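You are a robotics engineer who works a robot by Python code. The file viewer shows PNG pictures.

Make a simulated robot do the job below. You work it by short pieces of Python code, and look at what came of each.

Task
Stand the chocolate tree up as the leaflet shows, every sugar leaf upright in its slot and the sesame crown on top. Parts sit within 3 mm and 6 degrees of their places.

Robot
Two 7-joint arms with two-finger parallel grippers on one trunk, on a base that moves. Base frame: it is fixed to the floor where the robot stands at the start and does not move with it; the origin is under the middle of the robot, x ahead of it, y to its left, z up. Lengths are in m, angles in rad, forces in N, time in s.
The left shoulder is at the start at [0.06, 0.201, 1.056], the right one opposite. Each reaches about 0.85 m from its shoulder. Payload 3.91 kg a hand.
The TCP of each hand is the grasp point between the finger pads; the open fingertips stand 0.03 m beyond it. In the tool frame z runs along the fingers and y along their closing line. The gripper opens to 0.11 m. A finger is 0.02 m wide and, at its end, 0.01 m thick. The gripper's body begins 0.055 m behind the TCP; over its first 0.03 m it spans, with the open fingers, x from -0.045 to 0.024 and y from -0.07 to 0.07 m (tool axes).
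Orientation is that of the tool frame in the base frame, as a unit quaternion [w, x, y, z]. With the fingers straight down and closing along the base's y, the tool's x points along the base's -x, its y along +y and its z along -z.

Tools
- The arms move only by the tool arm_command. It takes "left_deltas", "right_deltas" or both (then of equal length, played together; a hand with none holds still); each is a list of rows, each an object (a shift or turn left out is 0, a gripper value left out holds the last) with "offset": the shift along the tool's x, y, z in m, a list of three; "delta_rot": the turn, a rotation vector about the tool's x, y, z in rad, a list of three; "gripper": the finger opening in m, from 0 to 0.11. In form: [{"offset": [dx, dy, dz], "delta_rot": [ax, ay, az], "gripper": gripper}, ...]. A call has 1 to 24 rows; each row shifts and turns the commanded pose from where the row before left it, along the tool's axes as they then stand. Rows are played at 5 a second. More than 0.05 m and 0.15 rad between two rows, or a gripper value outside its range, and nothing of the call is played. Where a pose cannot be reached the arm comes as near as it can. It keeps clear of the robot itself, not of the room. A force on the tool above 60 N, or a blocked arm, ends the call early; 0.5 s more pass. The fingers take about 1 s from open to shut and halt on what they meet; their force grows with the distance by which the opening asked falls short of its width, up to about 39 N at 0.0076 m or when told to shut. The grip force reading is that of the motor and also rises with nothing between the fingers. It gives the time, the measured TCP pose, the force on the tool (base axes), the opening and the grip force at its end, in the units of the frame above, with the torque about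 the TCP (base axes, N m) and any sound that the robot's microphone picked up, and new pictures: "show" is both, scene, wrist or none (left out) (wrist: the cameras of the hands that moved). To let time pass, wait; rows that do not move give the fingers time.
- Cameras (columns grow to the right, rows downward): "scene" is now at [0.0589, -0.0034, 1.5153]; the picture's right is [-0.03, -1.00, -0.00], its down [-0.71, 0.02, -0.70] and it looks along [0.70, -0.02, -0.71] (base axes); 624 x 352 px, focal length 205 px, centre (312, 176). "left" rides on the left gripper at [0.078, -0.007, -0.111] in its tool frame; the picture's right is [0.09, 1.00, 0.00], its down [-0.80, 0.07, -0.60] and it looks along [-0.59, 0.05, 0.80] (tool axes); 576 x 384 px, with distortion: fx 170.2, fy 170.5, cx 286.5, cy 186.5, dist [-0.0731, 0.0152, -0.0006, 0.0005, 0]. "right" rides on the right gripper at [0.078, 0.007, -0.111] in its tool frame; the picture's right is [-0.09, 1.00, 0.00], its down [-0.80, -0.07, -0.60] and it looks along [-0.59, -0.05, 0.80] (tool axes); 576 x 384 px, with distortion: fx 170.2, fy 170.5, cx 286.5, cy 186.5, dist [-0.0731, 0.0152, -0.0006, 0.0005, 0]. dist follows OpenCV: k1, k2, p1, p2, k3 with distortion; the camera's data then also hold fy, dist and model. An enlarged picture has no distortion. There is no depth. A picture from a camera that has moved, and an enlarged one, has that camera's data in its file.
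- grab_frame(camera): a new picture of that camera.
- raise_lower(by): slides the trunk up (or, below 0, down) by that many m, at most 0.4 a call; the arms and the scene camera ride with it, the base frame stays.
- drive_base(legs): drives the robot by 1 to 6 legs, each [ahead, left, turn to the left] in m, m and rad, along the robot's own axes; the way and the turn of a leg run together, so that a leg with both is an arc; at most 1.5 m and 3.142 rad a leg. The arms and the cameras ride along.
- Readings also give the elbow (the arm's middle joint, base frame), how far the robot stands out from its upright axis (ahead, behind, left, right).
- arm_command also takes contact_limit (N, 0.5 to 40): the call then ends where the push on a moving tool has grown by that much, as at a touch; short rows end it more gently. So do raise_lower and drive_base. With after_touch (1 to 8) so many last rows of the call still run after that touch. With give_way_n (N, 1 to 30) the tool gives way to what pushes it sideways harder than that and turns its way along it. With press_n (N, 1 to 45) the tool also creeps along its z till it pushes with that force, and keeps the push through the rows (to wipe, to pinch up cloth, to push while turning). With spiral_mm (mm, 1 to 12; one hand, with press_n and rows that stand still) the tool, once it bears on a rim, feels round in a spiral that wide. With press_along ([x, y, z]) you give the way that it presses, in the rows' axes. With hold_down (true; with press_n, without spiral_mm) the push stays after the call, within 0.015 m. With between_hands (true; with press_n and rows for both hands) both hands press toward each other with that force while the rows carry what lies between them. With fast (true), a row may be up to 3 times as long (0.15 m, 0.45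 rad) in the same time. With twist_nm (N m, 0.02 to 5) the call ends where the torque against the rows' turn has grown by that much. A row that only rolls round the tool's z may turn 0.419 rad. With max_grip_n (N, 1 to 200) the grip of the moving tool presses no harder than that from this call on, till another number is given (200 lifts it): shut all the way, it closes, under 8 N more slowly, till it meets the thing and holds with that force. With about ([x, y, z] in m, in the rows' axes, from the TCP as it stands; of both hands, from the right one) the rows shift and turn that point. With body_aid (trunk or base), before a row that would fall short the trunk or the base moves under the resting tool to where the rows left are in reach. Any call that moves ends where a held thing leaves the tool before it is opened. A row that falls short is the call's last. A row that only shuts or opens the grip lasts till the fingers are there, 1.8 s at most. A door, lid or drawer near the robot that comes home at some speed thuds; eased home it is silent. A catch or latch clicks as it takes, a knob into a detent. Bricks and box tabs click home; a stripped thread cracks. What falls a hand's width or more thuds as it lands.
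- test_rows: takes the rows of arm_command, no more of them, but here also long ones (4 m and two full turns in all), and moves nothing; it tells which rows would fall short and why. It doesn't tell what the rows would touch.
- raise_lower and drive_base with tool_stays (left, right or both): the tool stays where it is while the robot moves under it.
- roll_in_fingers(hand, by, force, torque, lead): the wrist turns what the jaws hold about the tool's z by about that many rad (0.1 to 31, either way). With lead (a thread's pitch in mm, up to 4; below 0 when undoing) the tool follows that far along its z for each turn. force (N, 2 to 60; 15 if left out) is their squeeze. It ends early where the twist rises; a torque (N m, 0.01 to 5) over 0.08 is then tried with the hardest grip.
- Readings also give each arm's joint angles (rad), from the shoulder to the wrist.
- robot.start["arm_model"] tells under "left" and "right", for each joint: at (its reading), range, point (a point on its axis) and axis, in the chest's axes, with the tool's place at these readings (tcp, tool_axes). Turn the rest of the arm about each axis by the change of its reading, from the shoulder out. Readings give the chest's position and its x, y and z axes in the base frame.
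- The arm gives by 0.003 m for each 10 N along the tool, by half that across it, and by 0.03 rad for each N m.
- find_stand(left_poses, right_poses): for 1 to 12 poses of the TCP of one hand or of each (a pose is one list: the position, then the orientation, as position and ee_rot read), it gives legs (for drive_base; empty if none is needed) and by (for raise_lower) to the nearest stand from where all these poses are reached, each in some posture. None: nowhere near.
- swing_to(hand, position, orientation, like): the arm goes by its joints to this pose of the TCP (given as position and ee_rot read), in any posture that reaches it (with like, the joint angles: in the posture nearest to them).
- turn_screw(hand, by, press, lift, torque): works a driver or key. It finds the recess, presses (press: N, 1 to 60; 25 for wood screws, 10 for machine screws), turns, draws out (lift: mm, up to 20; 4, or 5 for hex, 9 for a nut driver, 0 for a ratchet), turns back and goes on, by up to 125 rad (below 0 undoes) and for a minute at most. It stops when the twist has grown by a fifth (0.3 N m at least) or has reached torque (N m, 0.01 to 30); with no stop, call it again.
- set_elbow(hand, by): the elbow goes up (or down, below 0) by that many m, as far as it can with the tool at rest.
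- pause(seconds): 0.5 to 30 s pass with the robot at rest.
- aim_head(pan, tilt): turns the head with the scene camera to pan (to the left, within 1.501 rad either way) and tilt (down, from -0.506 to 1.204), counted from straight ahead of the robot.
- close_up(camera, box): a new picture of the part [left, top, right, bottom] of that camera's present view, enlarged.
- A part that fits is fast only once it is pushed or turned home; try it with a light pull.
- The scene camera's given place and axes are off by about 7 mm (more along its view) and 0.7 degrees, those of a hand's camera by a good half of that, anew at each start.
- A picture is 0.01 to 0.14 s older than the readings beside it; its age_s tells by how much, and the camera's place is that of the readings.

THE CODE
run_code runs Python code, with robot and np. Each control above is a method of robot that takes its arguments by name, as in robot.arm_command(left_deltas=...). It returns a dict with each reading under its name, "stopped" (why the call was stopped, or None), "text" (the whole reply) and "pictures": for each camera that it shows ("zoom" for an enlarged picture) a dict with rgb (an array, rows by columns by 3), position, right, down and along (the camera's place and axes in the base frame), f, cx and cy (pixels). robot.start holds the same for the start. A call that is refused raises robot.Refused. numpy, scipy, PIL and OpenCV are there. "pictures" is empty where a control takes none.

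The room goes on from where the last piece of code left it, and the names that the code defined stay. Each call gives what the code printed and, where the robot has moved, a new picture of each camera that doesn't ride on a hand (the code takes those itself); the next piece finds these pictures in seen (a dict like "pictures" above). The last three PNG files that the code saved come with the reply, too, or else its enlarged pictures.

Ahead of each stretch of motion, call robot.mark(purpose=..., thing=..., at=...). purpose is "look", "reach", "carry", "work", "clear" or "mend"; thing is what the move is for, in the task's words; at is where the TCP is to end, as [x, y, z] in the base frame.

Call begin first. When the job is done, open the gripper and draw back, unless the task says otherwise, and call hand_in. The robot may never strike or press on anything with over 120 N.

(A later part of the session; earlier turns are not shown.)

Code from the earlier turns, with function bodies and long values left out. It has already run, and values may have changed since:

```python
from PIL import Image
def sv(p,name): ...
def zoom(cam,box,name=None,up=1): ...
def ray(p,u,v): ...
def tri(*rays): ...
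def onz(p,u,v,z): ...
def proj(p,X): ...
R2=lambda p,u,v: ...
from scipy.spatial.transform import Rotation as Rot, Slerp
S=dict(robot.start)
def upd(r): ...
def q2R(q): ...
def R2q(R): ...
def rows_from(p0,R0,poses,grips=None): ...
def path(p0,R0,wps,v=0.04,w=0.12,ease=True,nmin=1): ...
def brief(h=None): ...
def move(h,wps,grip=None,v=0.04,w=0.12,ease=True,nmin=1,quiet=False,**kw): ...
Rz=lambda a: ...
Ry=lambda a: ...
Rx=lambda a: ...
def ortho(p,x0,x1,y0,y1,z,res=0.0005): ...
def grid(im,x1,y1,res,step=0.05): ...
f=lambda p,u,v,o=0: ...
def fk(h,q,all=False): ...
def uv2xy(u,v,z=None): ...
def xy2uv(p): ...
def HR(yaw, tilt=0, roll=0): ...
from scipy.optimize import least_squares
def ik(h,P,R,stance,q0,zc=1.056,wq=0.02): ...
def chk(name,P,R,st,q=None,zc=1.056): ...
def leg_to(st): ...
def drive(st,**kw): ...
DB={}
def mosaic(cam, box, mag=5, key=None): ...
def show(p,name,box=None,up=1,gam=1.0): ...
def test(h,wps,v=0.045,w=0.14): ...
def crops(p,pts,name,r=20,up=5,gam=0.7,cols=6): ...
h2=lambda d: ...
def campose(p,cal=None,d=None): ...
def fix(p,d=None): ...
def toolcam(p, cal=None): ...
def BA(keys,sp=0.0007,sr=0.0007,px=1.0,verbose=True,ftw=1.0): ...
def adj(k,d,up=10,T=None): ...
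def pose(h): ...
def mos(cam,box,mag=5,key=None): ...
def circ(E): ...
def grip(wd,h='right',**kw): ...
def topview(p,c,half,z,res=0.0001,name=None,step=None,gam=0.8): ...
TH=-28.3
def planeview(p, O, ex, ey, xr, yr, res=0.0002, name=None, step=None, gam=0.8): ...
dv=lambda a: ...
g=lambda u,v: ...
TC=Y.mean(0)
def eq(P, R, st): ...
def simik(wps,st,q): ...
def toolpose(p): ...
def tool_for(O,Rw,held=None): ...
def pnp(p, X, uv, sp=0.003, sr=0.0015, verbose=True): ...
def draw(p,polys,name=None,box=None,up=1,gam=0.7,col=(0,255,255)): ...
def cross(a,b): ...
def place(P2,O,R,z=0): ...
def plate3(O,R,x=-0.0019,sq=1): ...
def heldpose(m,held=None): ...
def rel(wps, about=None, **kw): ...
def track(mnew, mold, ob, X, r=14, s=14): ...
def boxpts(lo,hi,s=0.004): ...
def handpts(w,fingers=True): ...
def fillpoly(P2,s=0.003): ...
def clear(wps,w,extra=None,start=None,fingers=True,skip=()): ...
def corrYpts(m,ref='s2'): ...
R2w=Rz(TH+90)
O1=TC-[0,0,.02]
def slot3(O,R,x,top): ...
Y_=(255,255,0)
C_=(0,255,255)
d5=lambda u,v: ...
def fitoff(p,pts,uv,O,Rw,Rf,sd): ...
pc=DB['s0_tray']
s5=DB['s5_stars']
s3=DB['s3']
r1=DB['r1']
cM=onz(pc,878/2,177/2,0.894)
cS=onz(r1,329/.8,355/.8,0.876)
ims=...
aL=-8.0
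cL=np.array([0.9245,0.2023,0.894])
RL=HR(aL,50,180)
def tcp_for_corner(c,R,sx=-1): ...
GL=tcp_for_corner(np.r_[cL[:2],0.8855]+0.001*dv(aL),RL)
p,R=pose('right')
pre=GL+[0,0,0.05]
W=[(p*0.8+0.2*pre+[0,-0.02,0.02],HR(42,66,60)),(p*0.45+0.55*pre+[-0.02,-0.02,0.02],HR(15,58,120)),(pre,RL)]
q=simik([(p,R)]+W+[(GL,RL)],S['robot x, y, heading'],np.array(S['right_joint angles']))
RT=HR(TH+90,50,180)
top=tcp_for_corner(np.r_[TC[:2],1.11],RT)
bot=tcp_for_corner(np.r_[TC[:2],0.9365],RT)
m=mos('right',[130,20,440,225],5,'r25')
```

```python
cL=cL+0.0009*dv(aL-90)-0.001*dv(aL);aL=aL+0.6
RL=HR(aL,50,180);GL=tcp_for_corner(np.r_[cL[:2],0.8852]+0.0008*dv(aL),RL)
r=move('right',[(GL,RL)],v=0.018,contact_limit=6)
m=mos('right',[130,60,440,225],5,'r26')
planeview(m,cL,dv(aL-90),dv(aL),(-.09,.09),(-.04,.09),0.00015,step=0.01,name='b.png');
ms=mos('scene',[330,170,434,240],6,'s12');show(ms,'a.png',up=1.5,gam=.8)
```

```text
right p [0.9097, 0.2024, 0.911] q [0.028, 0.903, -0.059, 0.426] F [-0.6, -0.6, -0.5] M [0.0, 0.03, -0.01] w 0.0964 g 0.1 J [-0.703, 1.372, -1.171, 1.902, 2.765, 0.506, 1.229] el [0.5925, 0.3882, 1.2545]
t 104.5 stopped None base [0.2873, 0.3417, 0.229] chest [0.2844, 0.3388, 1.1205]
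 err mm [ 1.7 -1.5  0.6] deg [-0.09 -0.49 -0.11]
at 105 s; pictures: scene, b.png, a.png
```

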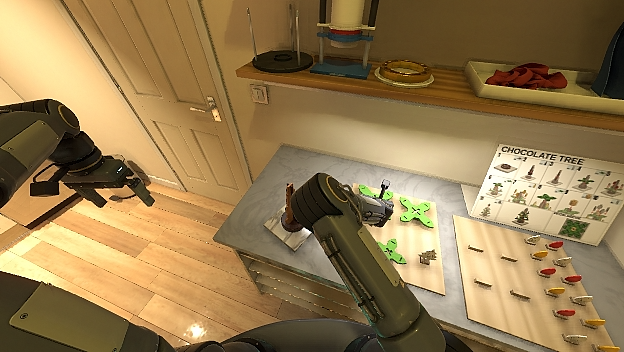

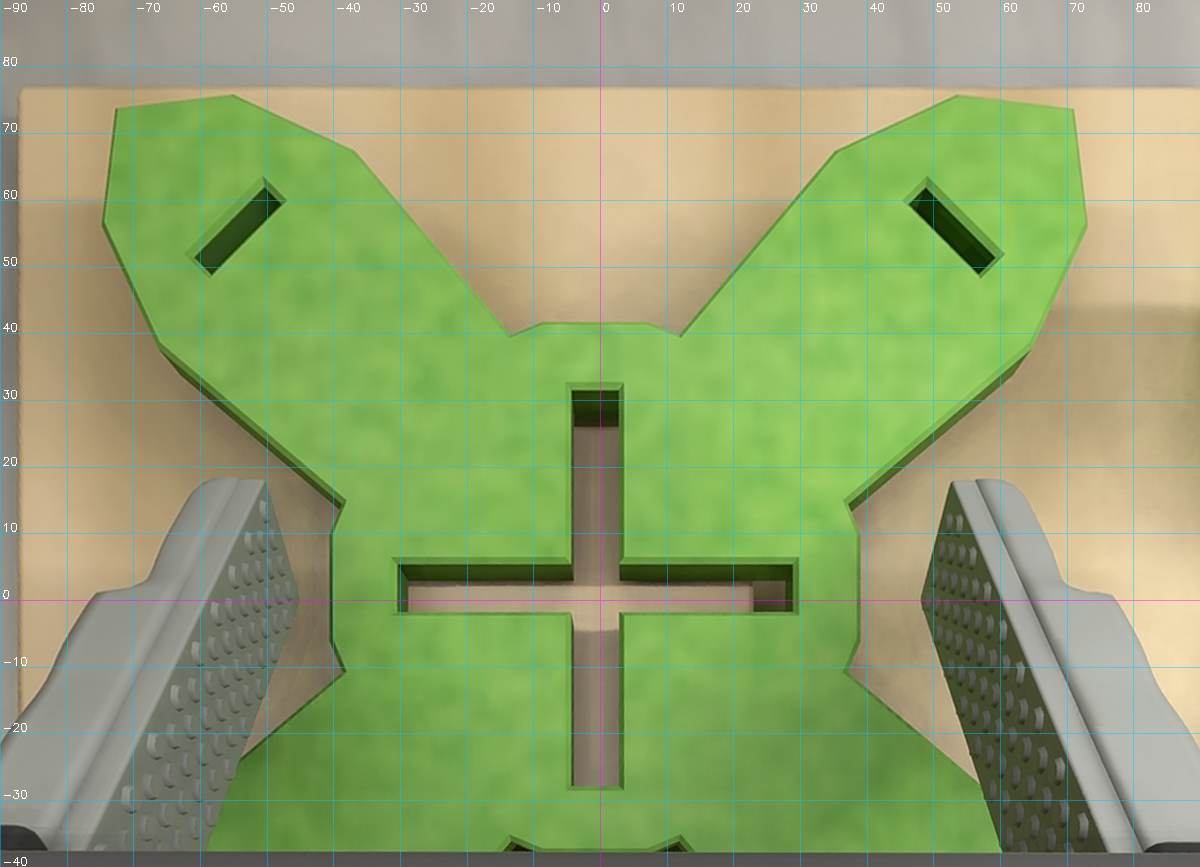

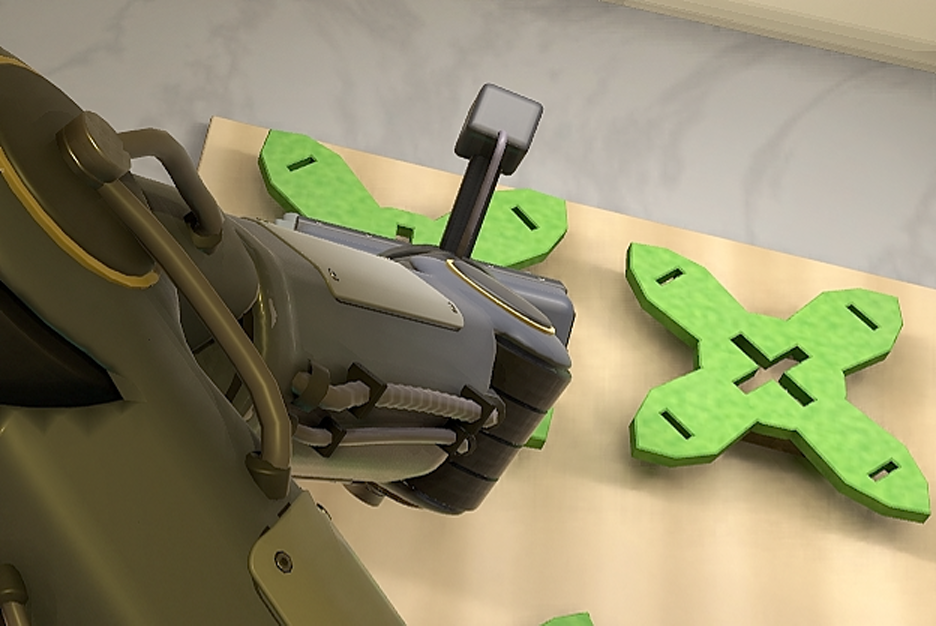

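```python
r=rel([-0.0014*dv(aL-90)],grip=0.086,quiet=True)
r=grip(0.0,max_grip_n=28)
m=mos('right',[130,60,440,225],5,'r27')
robot.mark(purpose='carry',thing='large green star',at=[float(x) for x in bot])
r=rel([[-0.004,0,0.03]],v=0.012)
m2=mos('right',[130,60,440,225],5,'r28')
show(m,'a.png',up=.8,gam=.9);show(m2,'b.png',up=.8,gam=.9)
```

```text
right p [0.9088, 0.2049, 0.9118] q [0.025, 0.904, -0.06, 0.424] F [0.7, 0.1, 2.3] M [0.03, 0.0, -0.03] w 0.0764 g 21.0 J [-0.709, 1.382, -1.18, 1.901, 2.742, 0.51, 1.267] el [0.5907, 0.3892, 1.2531]
t 106.5 stopped None base [0.2873, 0.3417, 0.229] chest [0.2843, 0.3388, 1.1208]
right p [0.9049, 0.2039, 0.943] q [0.026, 0.904, -0.059, 0.423] F [-0.4, 0.0, -0.3] M [0.03, 0.03, -0.01] w 0.0765 g 21.2 J [-0.761, 1.318, -1.23, 1.934, 2.62, 0.483, 1.344] el [0.5743, 0.3836, 1.2774]
t 107.7 stopped None base [0.2873, 0.3417, 0.229] chest [0.2845, 0.3388, 1.1202]
 err mm [ 0.3 -1.2 -2. ] deg [-0.03  0.12 -0.04]
at 108 s; pictures: scene, a.png, b.png
```

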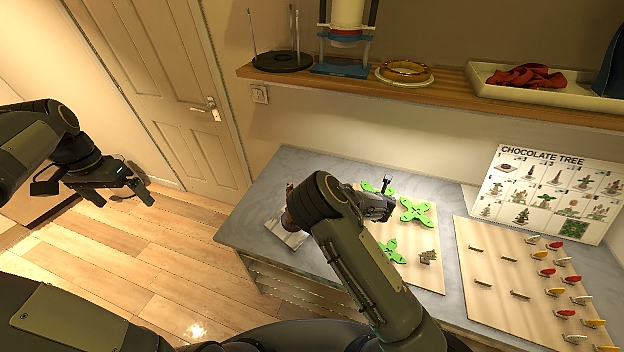

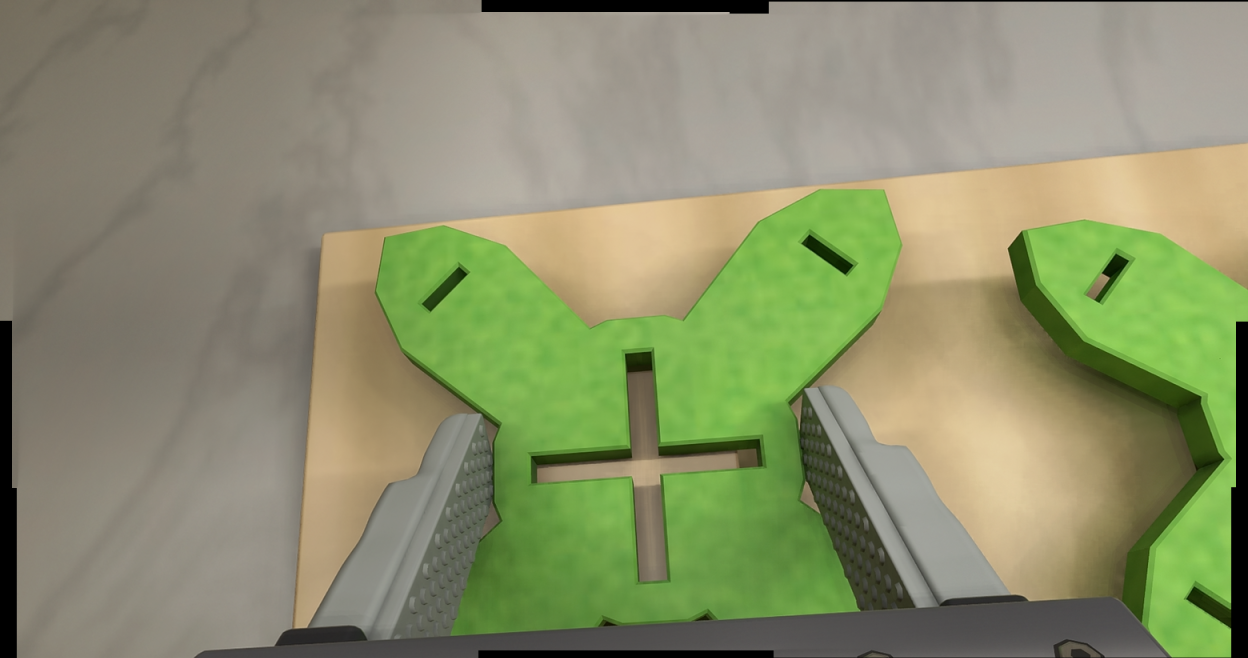

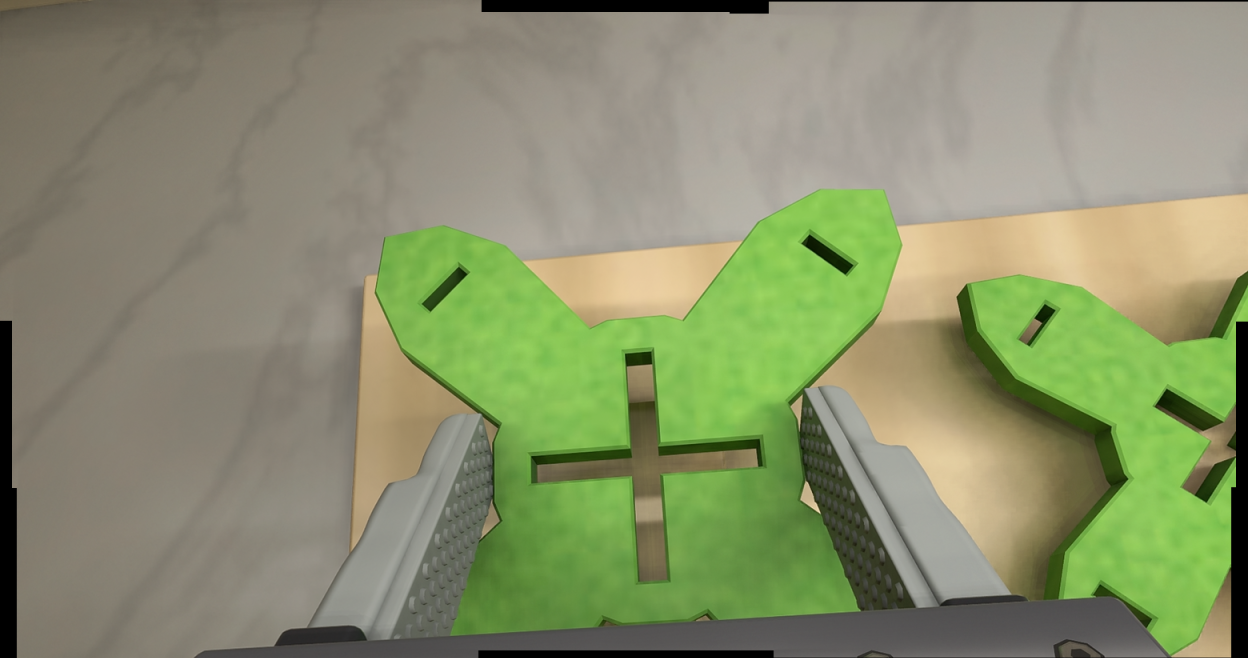

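```python
def fit2d(A,B,sq=False):
    # B ~ c + R diag(s) A
    A=np.array(A,float);B=np.array(B)[:,:2]
    def res(x):
        return ((A*[x[3],x[4] if sq else x[3]])@Rz(x[2])[:2,:2].T+x[:2]-B).ravel()*1e3
    best=min((least_squares(res,[*B.mean(0),a,1,1],x_scale=[1e-3,1e-3,1,.01,.01]) for a in(0,90,180,-90)),key=lambda s:s.cost)
    print('fit c',best.x[:2].round(4),'ang %.2f'%best.x[2],'scale',best.x[3:].round(4),'res',best.fun.round(2));return best.x
m=DB['r27'];z=0.894
uvs=np.array([(622,351),(654,347),(529,453),(531,485),(763,434),(767,467),(637,584),(670,581),(444,287),(828,252)])/.8
a_,b_=.0303,.0042
mod=[(a_,b_),(a_,-b_),(b_,a_),(-b_,a_),(b_,-a_),(-b_,-a_),(-a_,b_),(-a_,-b_),(.054,.054),(.054,-.054)]
x=fit2d(mod,[g(*a) for a in uvs],sq=True)
tp,tR=toolpose(m);O=np.r_[x[:2],0.884];HELD=(tR.T@(O-tp),tR.T@Rz(x[2]));print(HELD[0])
def starpoly(kind):
    L={'L':[(.0346,.0175),(.0708,.0195),(.0888,.0133),(.1008,0)],'M':[(.028,.0152),(.056,.019),(.072,.013),(.084,0)],'S':[(.022,.0125),(.042,.017),(.0545,.011),(.066,0)]}[kind]
    L=np.array(L);lobe=np.r_[L*[1,-1],L[-2::-1]];P=np.vstack([lobe@Rz(a+(0 if kind=='M' else 45))[:2,:2].T for a in(0,90,180,270)]);return np.r_[P,P[:1]]
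def star3(kind):
    F=fillpoly(starpoly(kind),0.004);return np.vstack([np.c_[F,np.full(len(F),z_)] for z_ in(0,.01)])
ex=star3('L')@HELD[1].T+HELD[0]
P,R=tool_for(np.r_[TC[:2],1.104],R2w);p,R0=pose('right')
W=[(np.r_[p[:2]*0.75+P[:2]*0.25+[-.03,-.02],1.09],Rz(22)@R0),(np.r_[p[:2]*0.35+P[:2]*0.65+[-.02,-.02],P[2]+0.012],Rz(50)@R0),(P,R)]
clear(W,0.077,ex);test('right',W);test('right',W+[(P-[0,0,.17],R)])
```

```text
fit c [0.9245 0.2024] ang 172.72 scale [-1.0052 -0.9664] res [ 0.07 -0.25 -0.25  0.08 -0.05 -0.11  0.03  0.24 -0.17  0.21 -0.01  0.23
  0.2  -0.02 -0.02 -0.26 -0.    0.04  0.21 -0.15]
[-0.01198625  0.00032325  0.03106204]
{'table': (0.0458, 0), 'plate1': (0.0116, 74, [-0.014, 0.004, 0.028]), 'plate2': (0.0116, 74, [-0.014, 0.004, 0.028])}
right hand would fall short: row 3 (row 3: joint 5, 6 at its end (1 is at the shoulder); short by 0.034 m and 0.681 rad; no clear posture reaches the last pose from here; it does with the base 0.141 m ahead and 0.141 to the left; with body_aid the robot looks for a place from which the rows are in reach)
right hand would fall short: row 3, 4 (row 3: joint 5, 6 at its end (1 is at the shoulder); short by 0.034 m and 0.681 rad; no clear posture reaches the last pose from here; it does with the base 0.071 m ahead and 0.071 to the left; it does with the tool turned by [0.454, -0.244, 0.0] rad about the base axes; with body_aid the robot looks for a place from which the rows are in reach)
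at 108 s; pictures: scene
```

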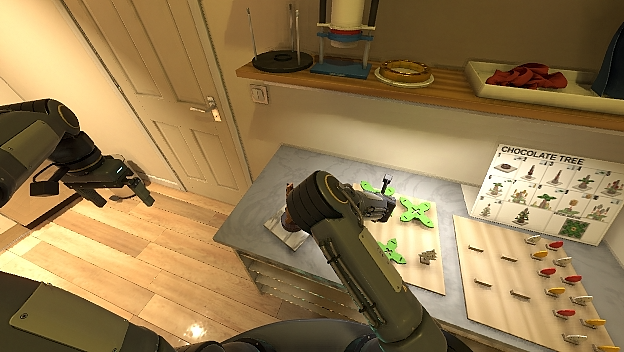

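```python
def fit2d(A,B,sq=False):
    A=np.array(A,float);B=np.array(B)[:,:2]
    def res(x):
        return ((A*[x[3],x[4] if sq else x[3]])@Rz(x[2])[:2,:2].T+x[:2]-B).ravel()*1e3
    best=min((least_squares(res,[*B.mean(0),a,1,1],x_scale=[1e-3,1e-3,1,.01,.01],bounds=([-9,-9,-999,.7,.7],[9,9,999,1.3,1.3])) for a in(0,90,180,-90)),key=lambda s:s.cost)
    best.x[2]=(best.x[2]+180)%360-180
    print('fit c',best.x[:2].round(4),'ang %.2f'%best.x[2],'scale',best.x[3:].round(4),'res',best.fun.round(2));return best.x
x=fit2d(mod,[g(*a) for a in uvs],sq=True)
O=np.r_[x[:2],0.884];HELD=(tR.T@(O-tp),tR.T@Rz(x[2]))
ex=star3('L')@HELD[1].T+HELD[0]
P,R=tool_for(np.r_[TC[:2],1.104],R2w);p,R0=pose('right')
W=[(np.r_[p[:2]*0.75+P[:2]*0.25+[-.03,-.02],1.09],Rz(22)@R0),(np.r_[p[:2]*0.35+P[:2]*0.65+[-.02,-.02],P[2]+0.012],Rz(50)@R0),(P,R)]
clear(W,0.077,ex);test('right',W);test('right',W+[(P-[0,0,.17],R)])
simik([(p,R0)]+W+[(P-[0,0,.17],R)],S['robot x, y, heading'],np.array(S['right_joint angles']))
```

```text
fit c [0.9245 0.2024] ang -7.28 scale [1.0052 0.9664] res [ 0.07 -0.25 -0.25  0.08 -0.05 -0.11  0.03  0.24 -0.17  0.21 -0.01  0.23
  0.2  -0.02 -0.02 -0.26 -0.    0.04  0.21 -0.15]
{'table': (0.0458, 0), 'plate1': (0.0116, 37, [-0.01, -0.003, 0.034]), 'plate2': (0.0116, 37, [-0.01, -0.003, 0.034])}
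every row is in reach
every row is in reach
   [-0.87  0.2  -0.8   2.03  2.15 -0.21  0.86] e 0.003 m 0.62 [0.43 0.16] 1.39
   [-0.42  0.14 -0.07  1.91  2.86 -0.37 -0.07] e 0.004 m 0.00 [0.44 0.13] 1.38
   [-0.24  0.38  0.35  1.77  2.86 -0.38 -0.19] e 0.000 m 0.00 [0.51 0.17] 1.36
   [-0.27  0.67  0.13  1.98  2.79  0.14 -0.23] e 0.000 m 0.08 [0.57 0.24] 1.33
at 108 s; pictures: scene
```

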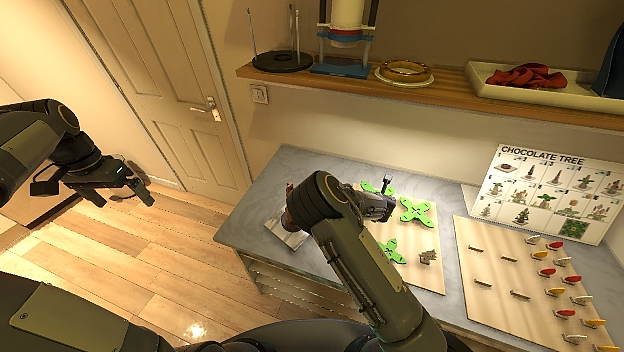

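```python
Ot=m['position']+(np.r_[x[:2],0.894]-m['position'])/1.004
HELD=(tR.T@(Ot-[0,0,.01]-tp),tR.T@Rz(x[2]))
P,R=tool_for(np.r_[TC[:2],1.104],R2w);W[-1]=(P,R)
r=move('right',W,v=0.028,w=0.1)
m=mos('right',[200,100,380,225],6,'r29')
O,Rw=heldpose(m);print('star rel',(R2w.T@(O-TC)*1e3).round(2),np.degrees(Rot.from_matrix(R2w.T@Rw).as_rotvec()).round(2))
TOP=np.r_[TC[:2],1.0925]
draw(m,[place(cross(.0303,.0042)*[1,.966],O,Rw,.01),place(cross(.011,.003),TOP,R2w)],'a.png',col=[Y_,C_],gam=.8)
ms=mos('scene',[240,130,344,240],6,'s13');show(ms,'b.png',up=1.5,gam=.8)
```

```text
right p [0.7584, 0.4985, 1.1311] q [-0.219, 0.777, 0.465, 0.363] F [0.8, 1.7, -1.7] M [0.0, 0.02, 0.0] w 0.0765 g 21.6 J [-1.257, 0.733, -1.089, 1.876, 1.492, 0.651, 1.518] el [0.4299, 0.2823, 1.4308]
t 111.5 stopped None base [0.2873, 0.3417, 0.229] chest [0.2849, 0.3389, 1.1205]
 err mm [-2.9  0.3 -1. ] deg [-0.13 -0.08  0.36]
star rel [ -1.1    2.71 203.13] [-0.13  0.08  0.36]
at 111 s; pictures: scene, a.png, b.png
```

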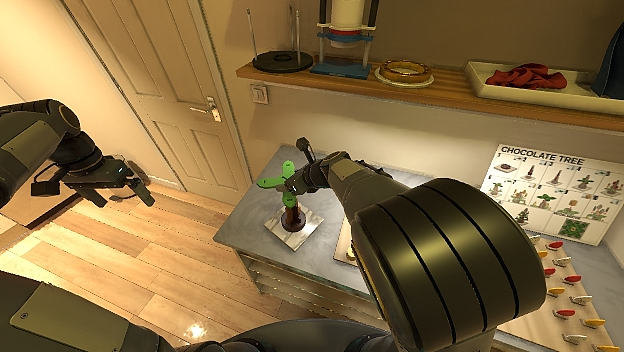

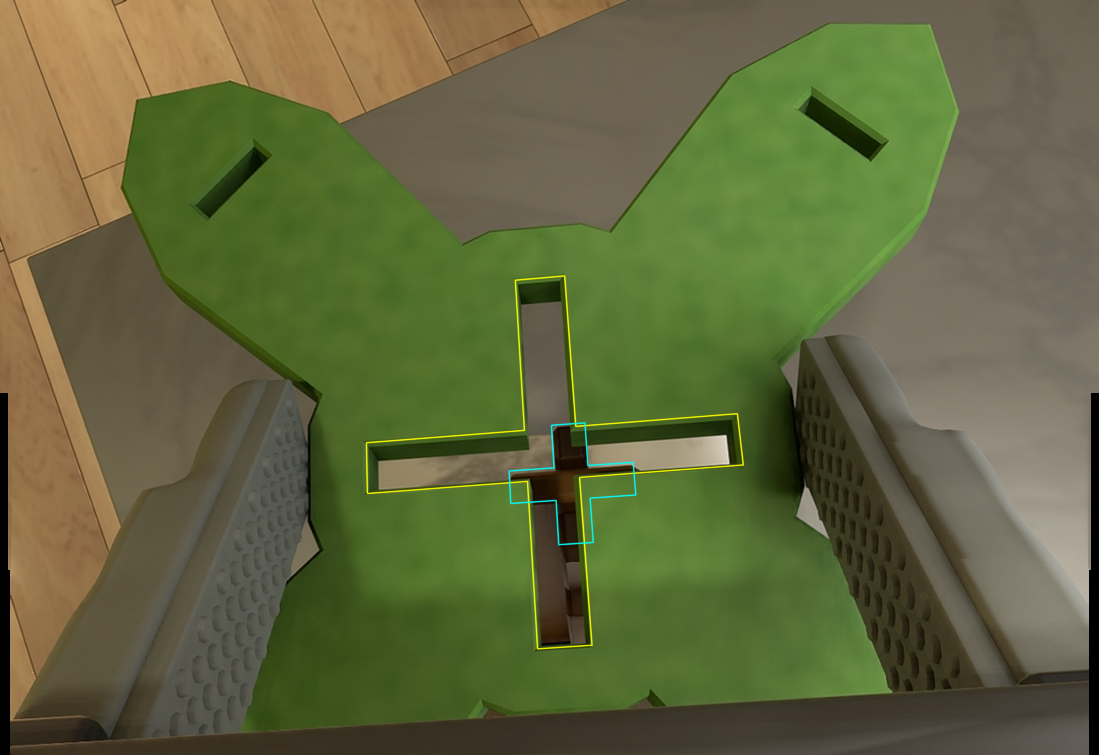

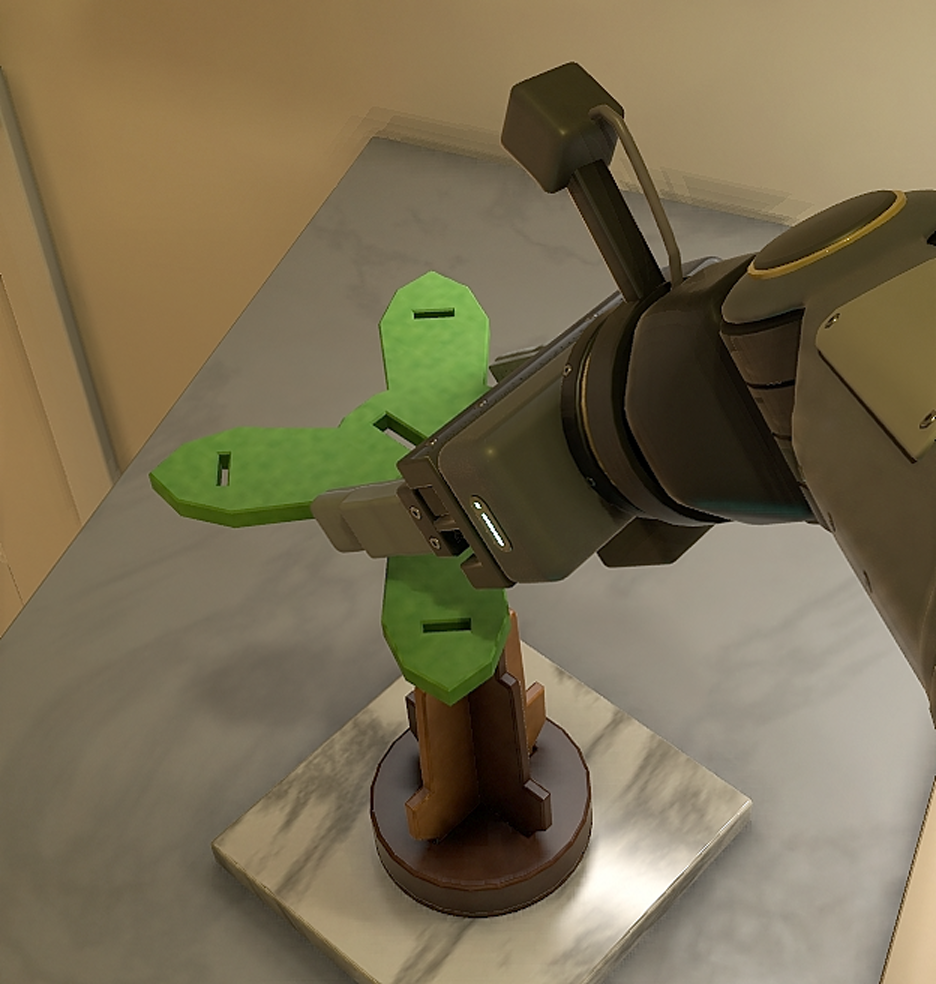

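```python
def crop_on(m,X,polys,name,r=90,up=5,col=C_,gam=.6):
    c=proj(m,X).astype(int);b=[max(0,c[0]-r),max(0,c[1]-r),c[0]+r,c[1]+r]
    a=draw(m,polys,None,box=b,up=up,col=col,gam=gam);a0=draw(m,[],None,box=b,up=up,gam=gam)
    Image.fromarray(np.hstack([a0,a])).save(name);return b
crop_on(m,TOP,[place(cross(.011,.003),TOP,R2w)],'a.png',r=75)
dR=Rot.from_matrix(R2w@Rw.T).as_rotvec()
r=rel([(np.r_[(TC-O)[:2],-0.007],dR*0.6)],about=O,v=0.005)
m=mos('right',[200,100,380,225],6,'r30')
O,Rw=heldpose(m);print('star rel',(R2w.T@(O-TC)*1e3).round(2),np.degrees(Rot.from_matrix(R2w.T@Rw).as_rotvec()).round(2))
# where the trunk's top should show if it were centred under the star
ideal=O+Rw@[0,0,-0.0036]
crop_on(m,ideal,[place(cross(.011,.003),ideal,Rw)],'b.png',r=75)
```

```text
right p [0.7611, 0.4985, 1.1248] q [-0.216, 0.777, 0.464, 0.366] F [-0.4, -0.8, -0.4] M [-0.03, 0.02, 0.03] w 0.0765 g 20.8 J [-1.239, 0.742, -1.072, 1.881, 1.531, 0.637, 1.48] el [0.4324, 0.2846, 1.4255]
t 112.4 stopped None base [0.2873, 0.3417, 0.229] chest [0.2851, 0.3389, 1.1205]
 err mm [-0.5  1.  -0.1] deg [ 0.   -0.37 -0.  ]
star rel [  0.7    0.75 196.1 ] [-0.37 -0.14  0.14]
at 112 s; pictures: scene, a.png, b.png
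```

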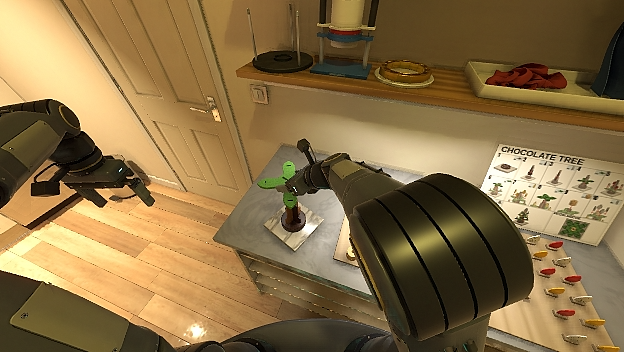

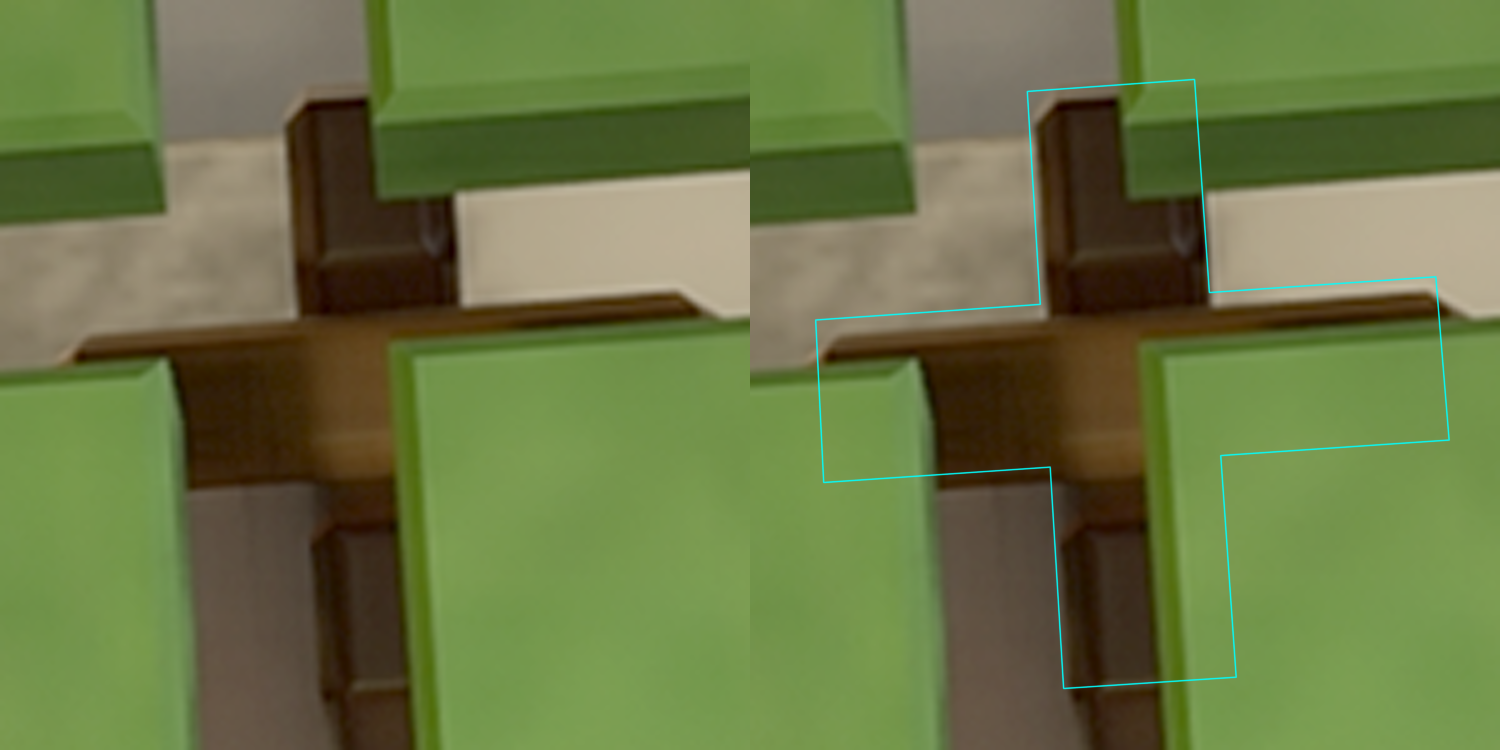

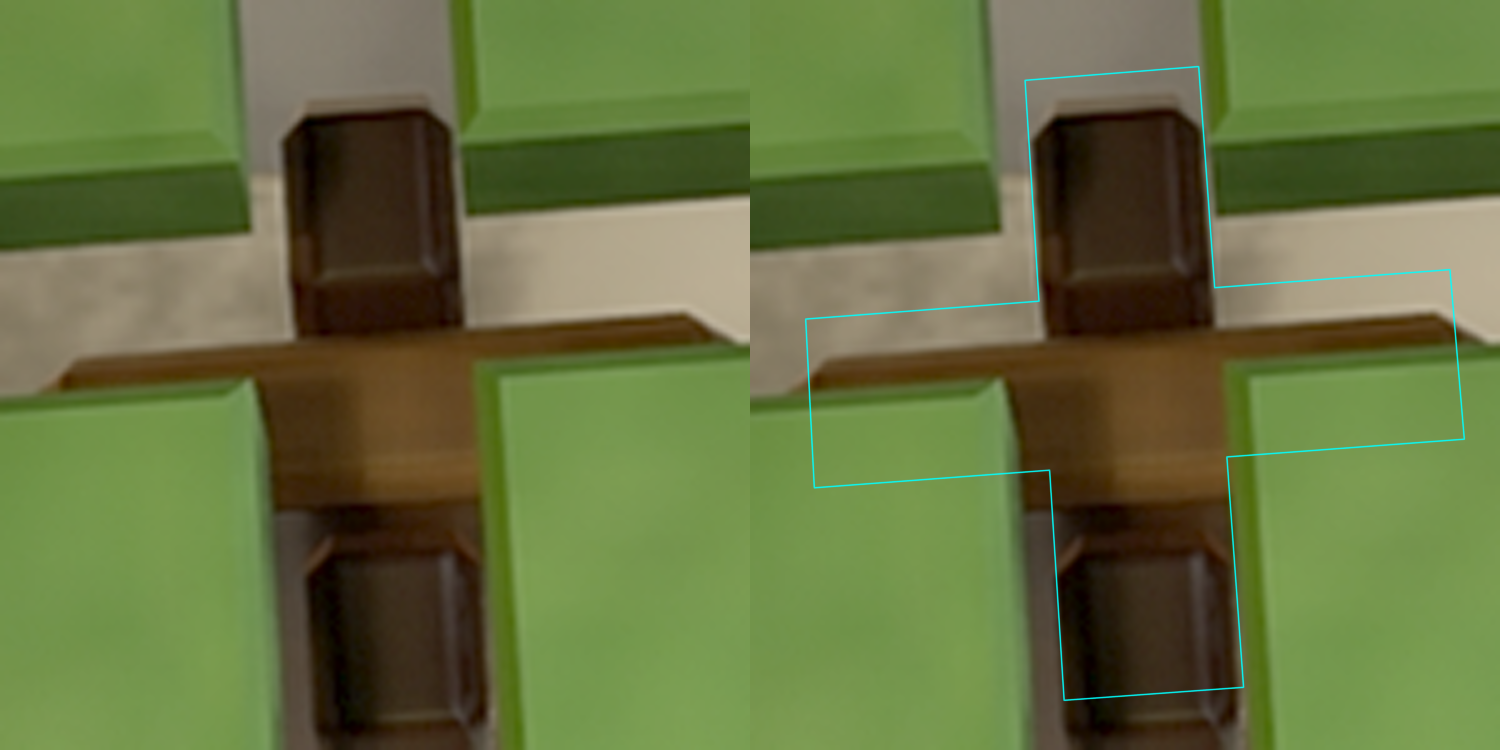

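```python
cor=R2w@np.array([-0.0009,-0.0001,0])
r=rel([cor+[0,0,-0.001],cor+[0,0,-0.02]],v=0.004,contact_limit=4)
m=mos('right',[200,100,380,225],6,'r31')
O,Rw=heldpose(m);print('star rel',(R2w.T@(O-TC)*1e3).round(2),np.degrees(Rot.from_matrix(R2w.T@Rw).as_rotvec()).round(2))
crop_on(m,O+[0,0,.01],[place(cross(.0303,.0042)*[1,.966],O,Rw,.01)],'b.png',r=200,up=2)
```

```text
right p [0.76, 0.4974, 1.1053] q [-0.215, 0.778, 0.464, 0.366] F [0.2, 0.8, -0.9] M [-0.02, 0.01, -0.02] w 0.0765 g 21.3 J [-1.208, 0.768, -1.044, 1.908, 1.621, 0.637, 1.381] el [0.4421, 0.2938, 1.4226]
t 114.1 stopped None base [0.2873, 0.3417, 0.229] chest [0.2845, 0.3391, 1.119]
 err mm [ 0.9 -0.9  0.9] deg [-0.01 -0.13 -0.19]
star rel [ -0.55  -0.73 177.03] [-0.49 -0.19 -0.04]
at 114 s; pictures: scene, b.png
```

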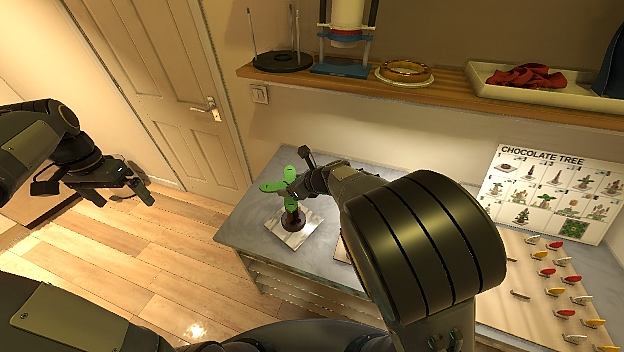

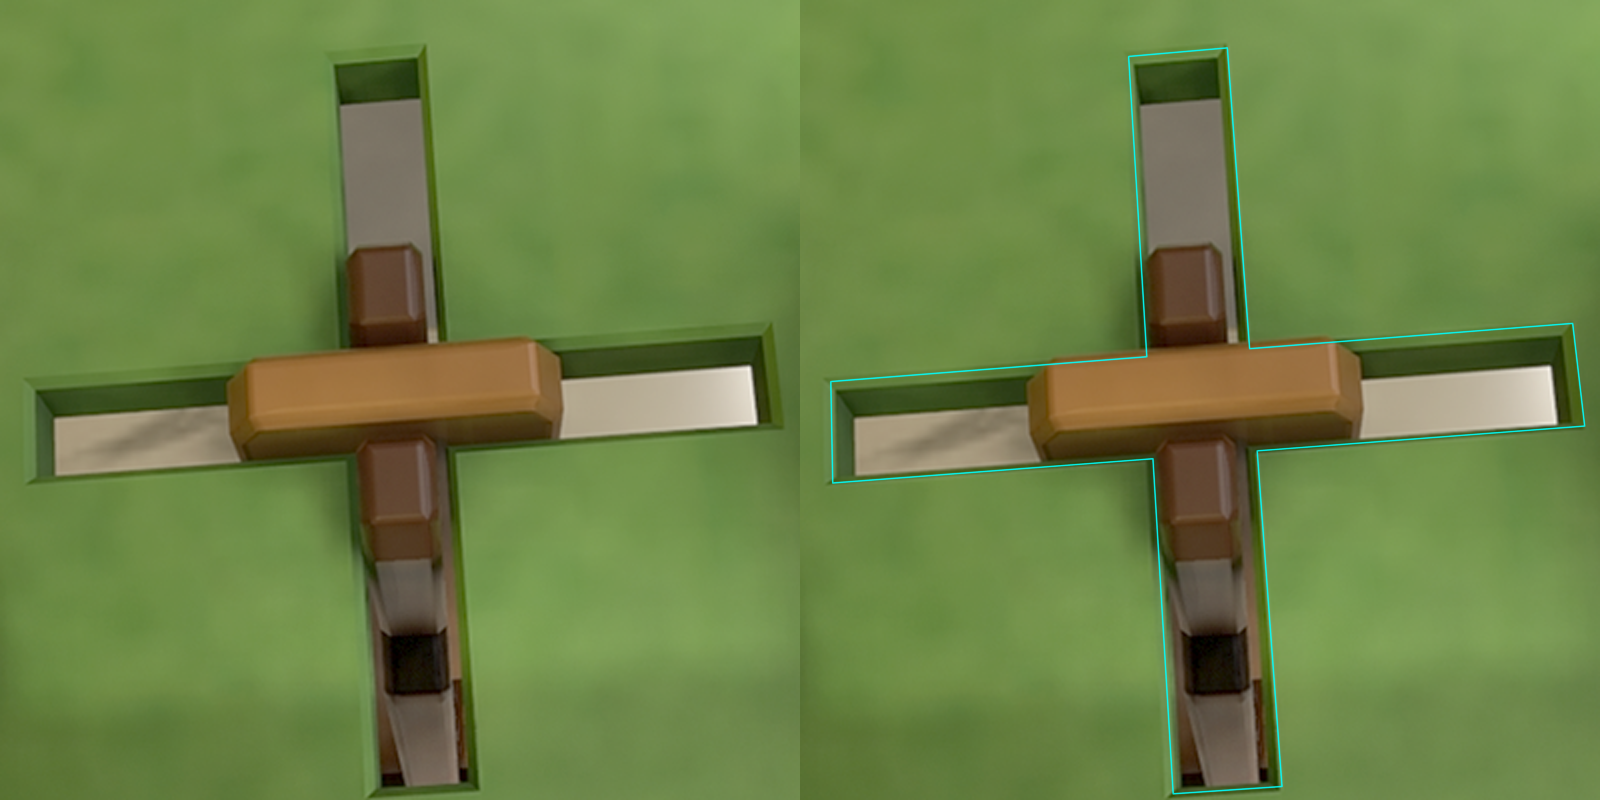

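```python
cor=R2w@np.array([0,0.0003,0])
r=rel([(cor+[0,0,-0.01],R2w@np.radians([0.35,0.1,0])),(cor+[0,0,-0.122],R2w@np.radians([0.35,0.1,0]))],about=O,v=0.012,contact_limit=5)
m=mos('right',[170,60,410,225],5,'r32');show(m,'a.png',gam=.8)
O,Rw=heldpose(m);print('star rel',(R2w.T@(O-TC)*1e3).round(2),np.degrees(Rot.from_matrix(R2w.T@Rw).as_rotvec()).round(2))
```

```text
right p [0.7591, 0.4967, 0.9838] q [-0.22, 0.779, 0.461, 0.364] F [0.3, 0.5, -1.6] M [-0.02, -0.01, -0.03] w 0.0765 g 20.9 J [-1.023, 1.047, -0.894, 1.977, 2.152, 0.775, 0.894] el [0.4948, 0.3605, 1.3645]
t 119.4 stopped None base [0.2873, 0.3417, 0.229] chest [0.2847, 0.3393, 1.1192]
 err mm [-1.9 -1.2  0.6] deg [0.08 0.4  0.03]
star rel [-2.58  0.81 55.62] [ 0.25  0.03 -0.02]
at 119 s; pictures: scene, a.png
```

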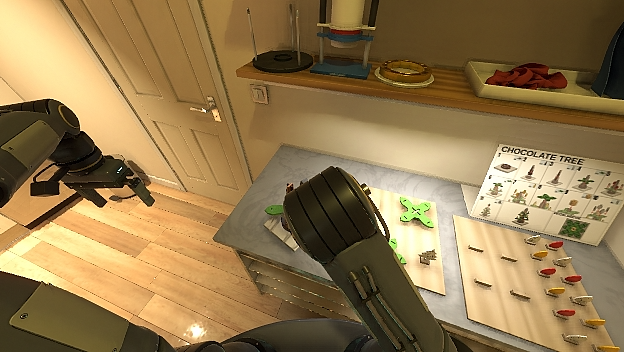

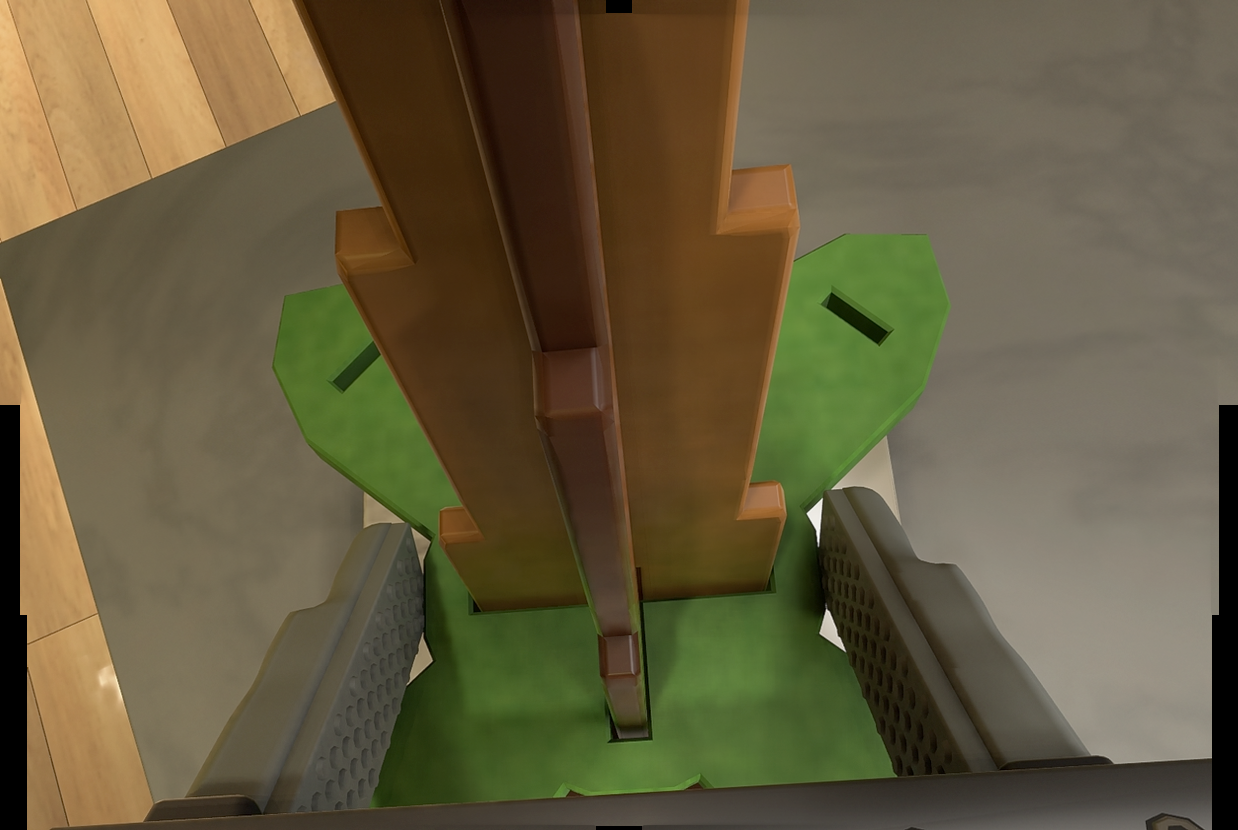

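```python
r=rel([[0,0,-0.025]],v=0.003,contact_limit=5)
m=mos('right',[170,60,410,225],5,'r33');
O,Rw=heldpose(m);print('star rel',(R2w.T@(O-TC)*1e3).round(2),np.degrees(Rot.from_matrix(R2w.T@Rw).as_rotvec()).round(2))
draw(m,[plate3(O1,R2w,-0.002),place(cross(.0303,.0042)*[1,.966],O,Rw,.01)],'a.png',col=[C_,Y_],gam=.8);
```

```text
right p [0.7601, 0.4962, 0.9788] q [-0.221, 0.779, 0.462, 0.363] F [-0.5, 0.0, -2.6] M [-0.03, 0.03, 0.02] w 0.0765 g 21.3 J [-1.021, 1.07, -0.901, 1.976, 2.169, 0.794, 0.887] el [0.4972, 0.3667, 1.3616]
t 120.8 stopped stopped in row 4 (right hand): the force on the tool changed by as much as was asked; the commanded pose now lies on the row's line, as far along as the tool got base [0.2873, 0.3417, 0.229] chest [0.2852, 0.3403, 1.1192]
 err mm [ 1.2  0.5 20. ] deg [ 0.1  -0.08  0.2 ]
star rel [-1.57  0.06 50.63] [ 0.22 -0.1   0.19]
at 121 s; pictures: scene, a.png
```

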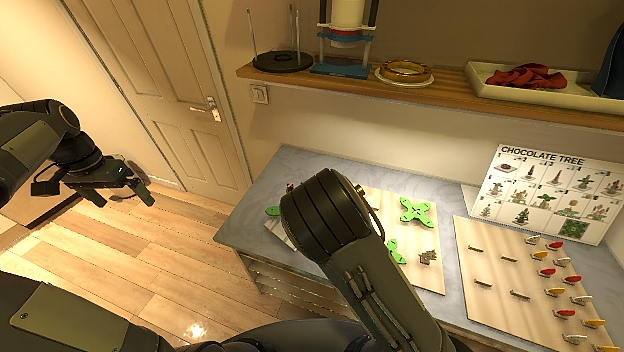

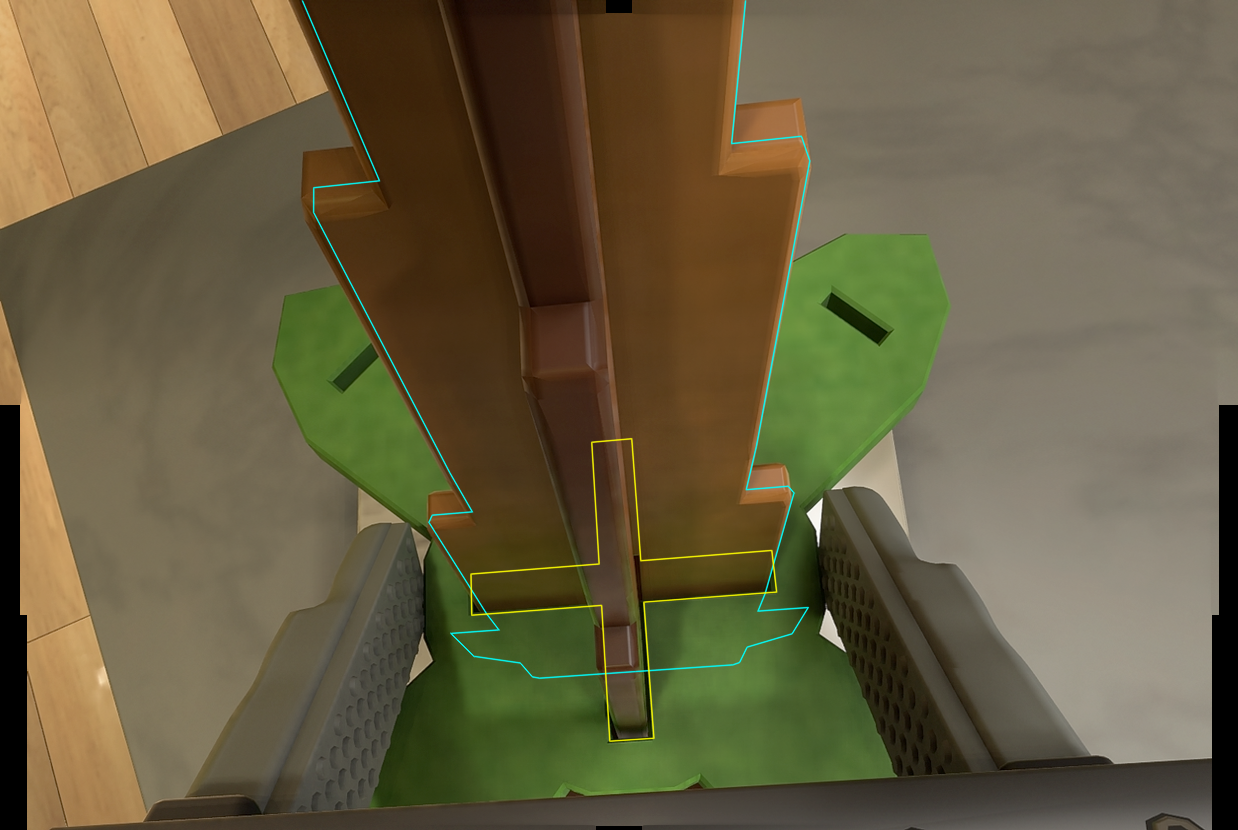

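```python
m=mos('right',[245,145,335,205],6,'r33z');show(m,'a.png',up=2.5,gam=.6)
r=upd(robot.pause(seconds=0.8));brief('right')
m=DB['r33']
# pose of the trunk in this picture from the shoulders
X=[O1+R2w@np.array(a)/1e3 for a in[(-23,0,120),(-15.5,0,180.3),(0,23,120),(0,-23,120),(0,15.5,180.3),(0,-15.5,180.3)]]
for x_ in X: print(proj(m,x_).round(1))
crops(m,{str(i):proj(m,x_) for i,x_ in enumerate(X)},'b.png',r=50,up=3,cols=3);
```

```text
right p [0.7605, 0.4959, 0.9786] q [-0.22, 0.778, 0.463, 0.363] F [0.3, 0.2, -1.9] M [0.01, 0.0, 0.01] w 0.0765 g 21.1 J [-1.021, 1.07, -0.901, 1.976, 2.166, 0.792, 0.887] el [0.4972, 0.3667, 1.3616]
t 121.6 stopped None base [0.2873, 0.3417, 0.229] chest [0.2853, 0.3403, 1.1193]
[616. 640.]
[560.6 322.1]
[451.6 500.5]
[765.3 474.7]
[346.7 161.7]
[763.1 117.1]
at 122 s; pictures: scene, a.png, b.png
```

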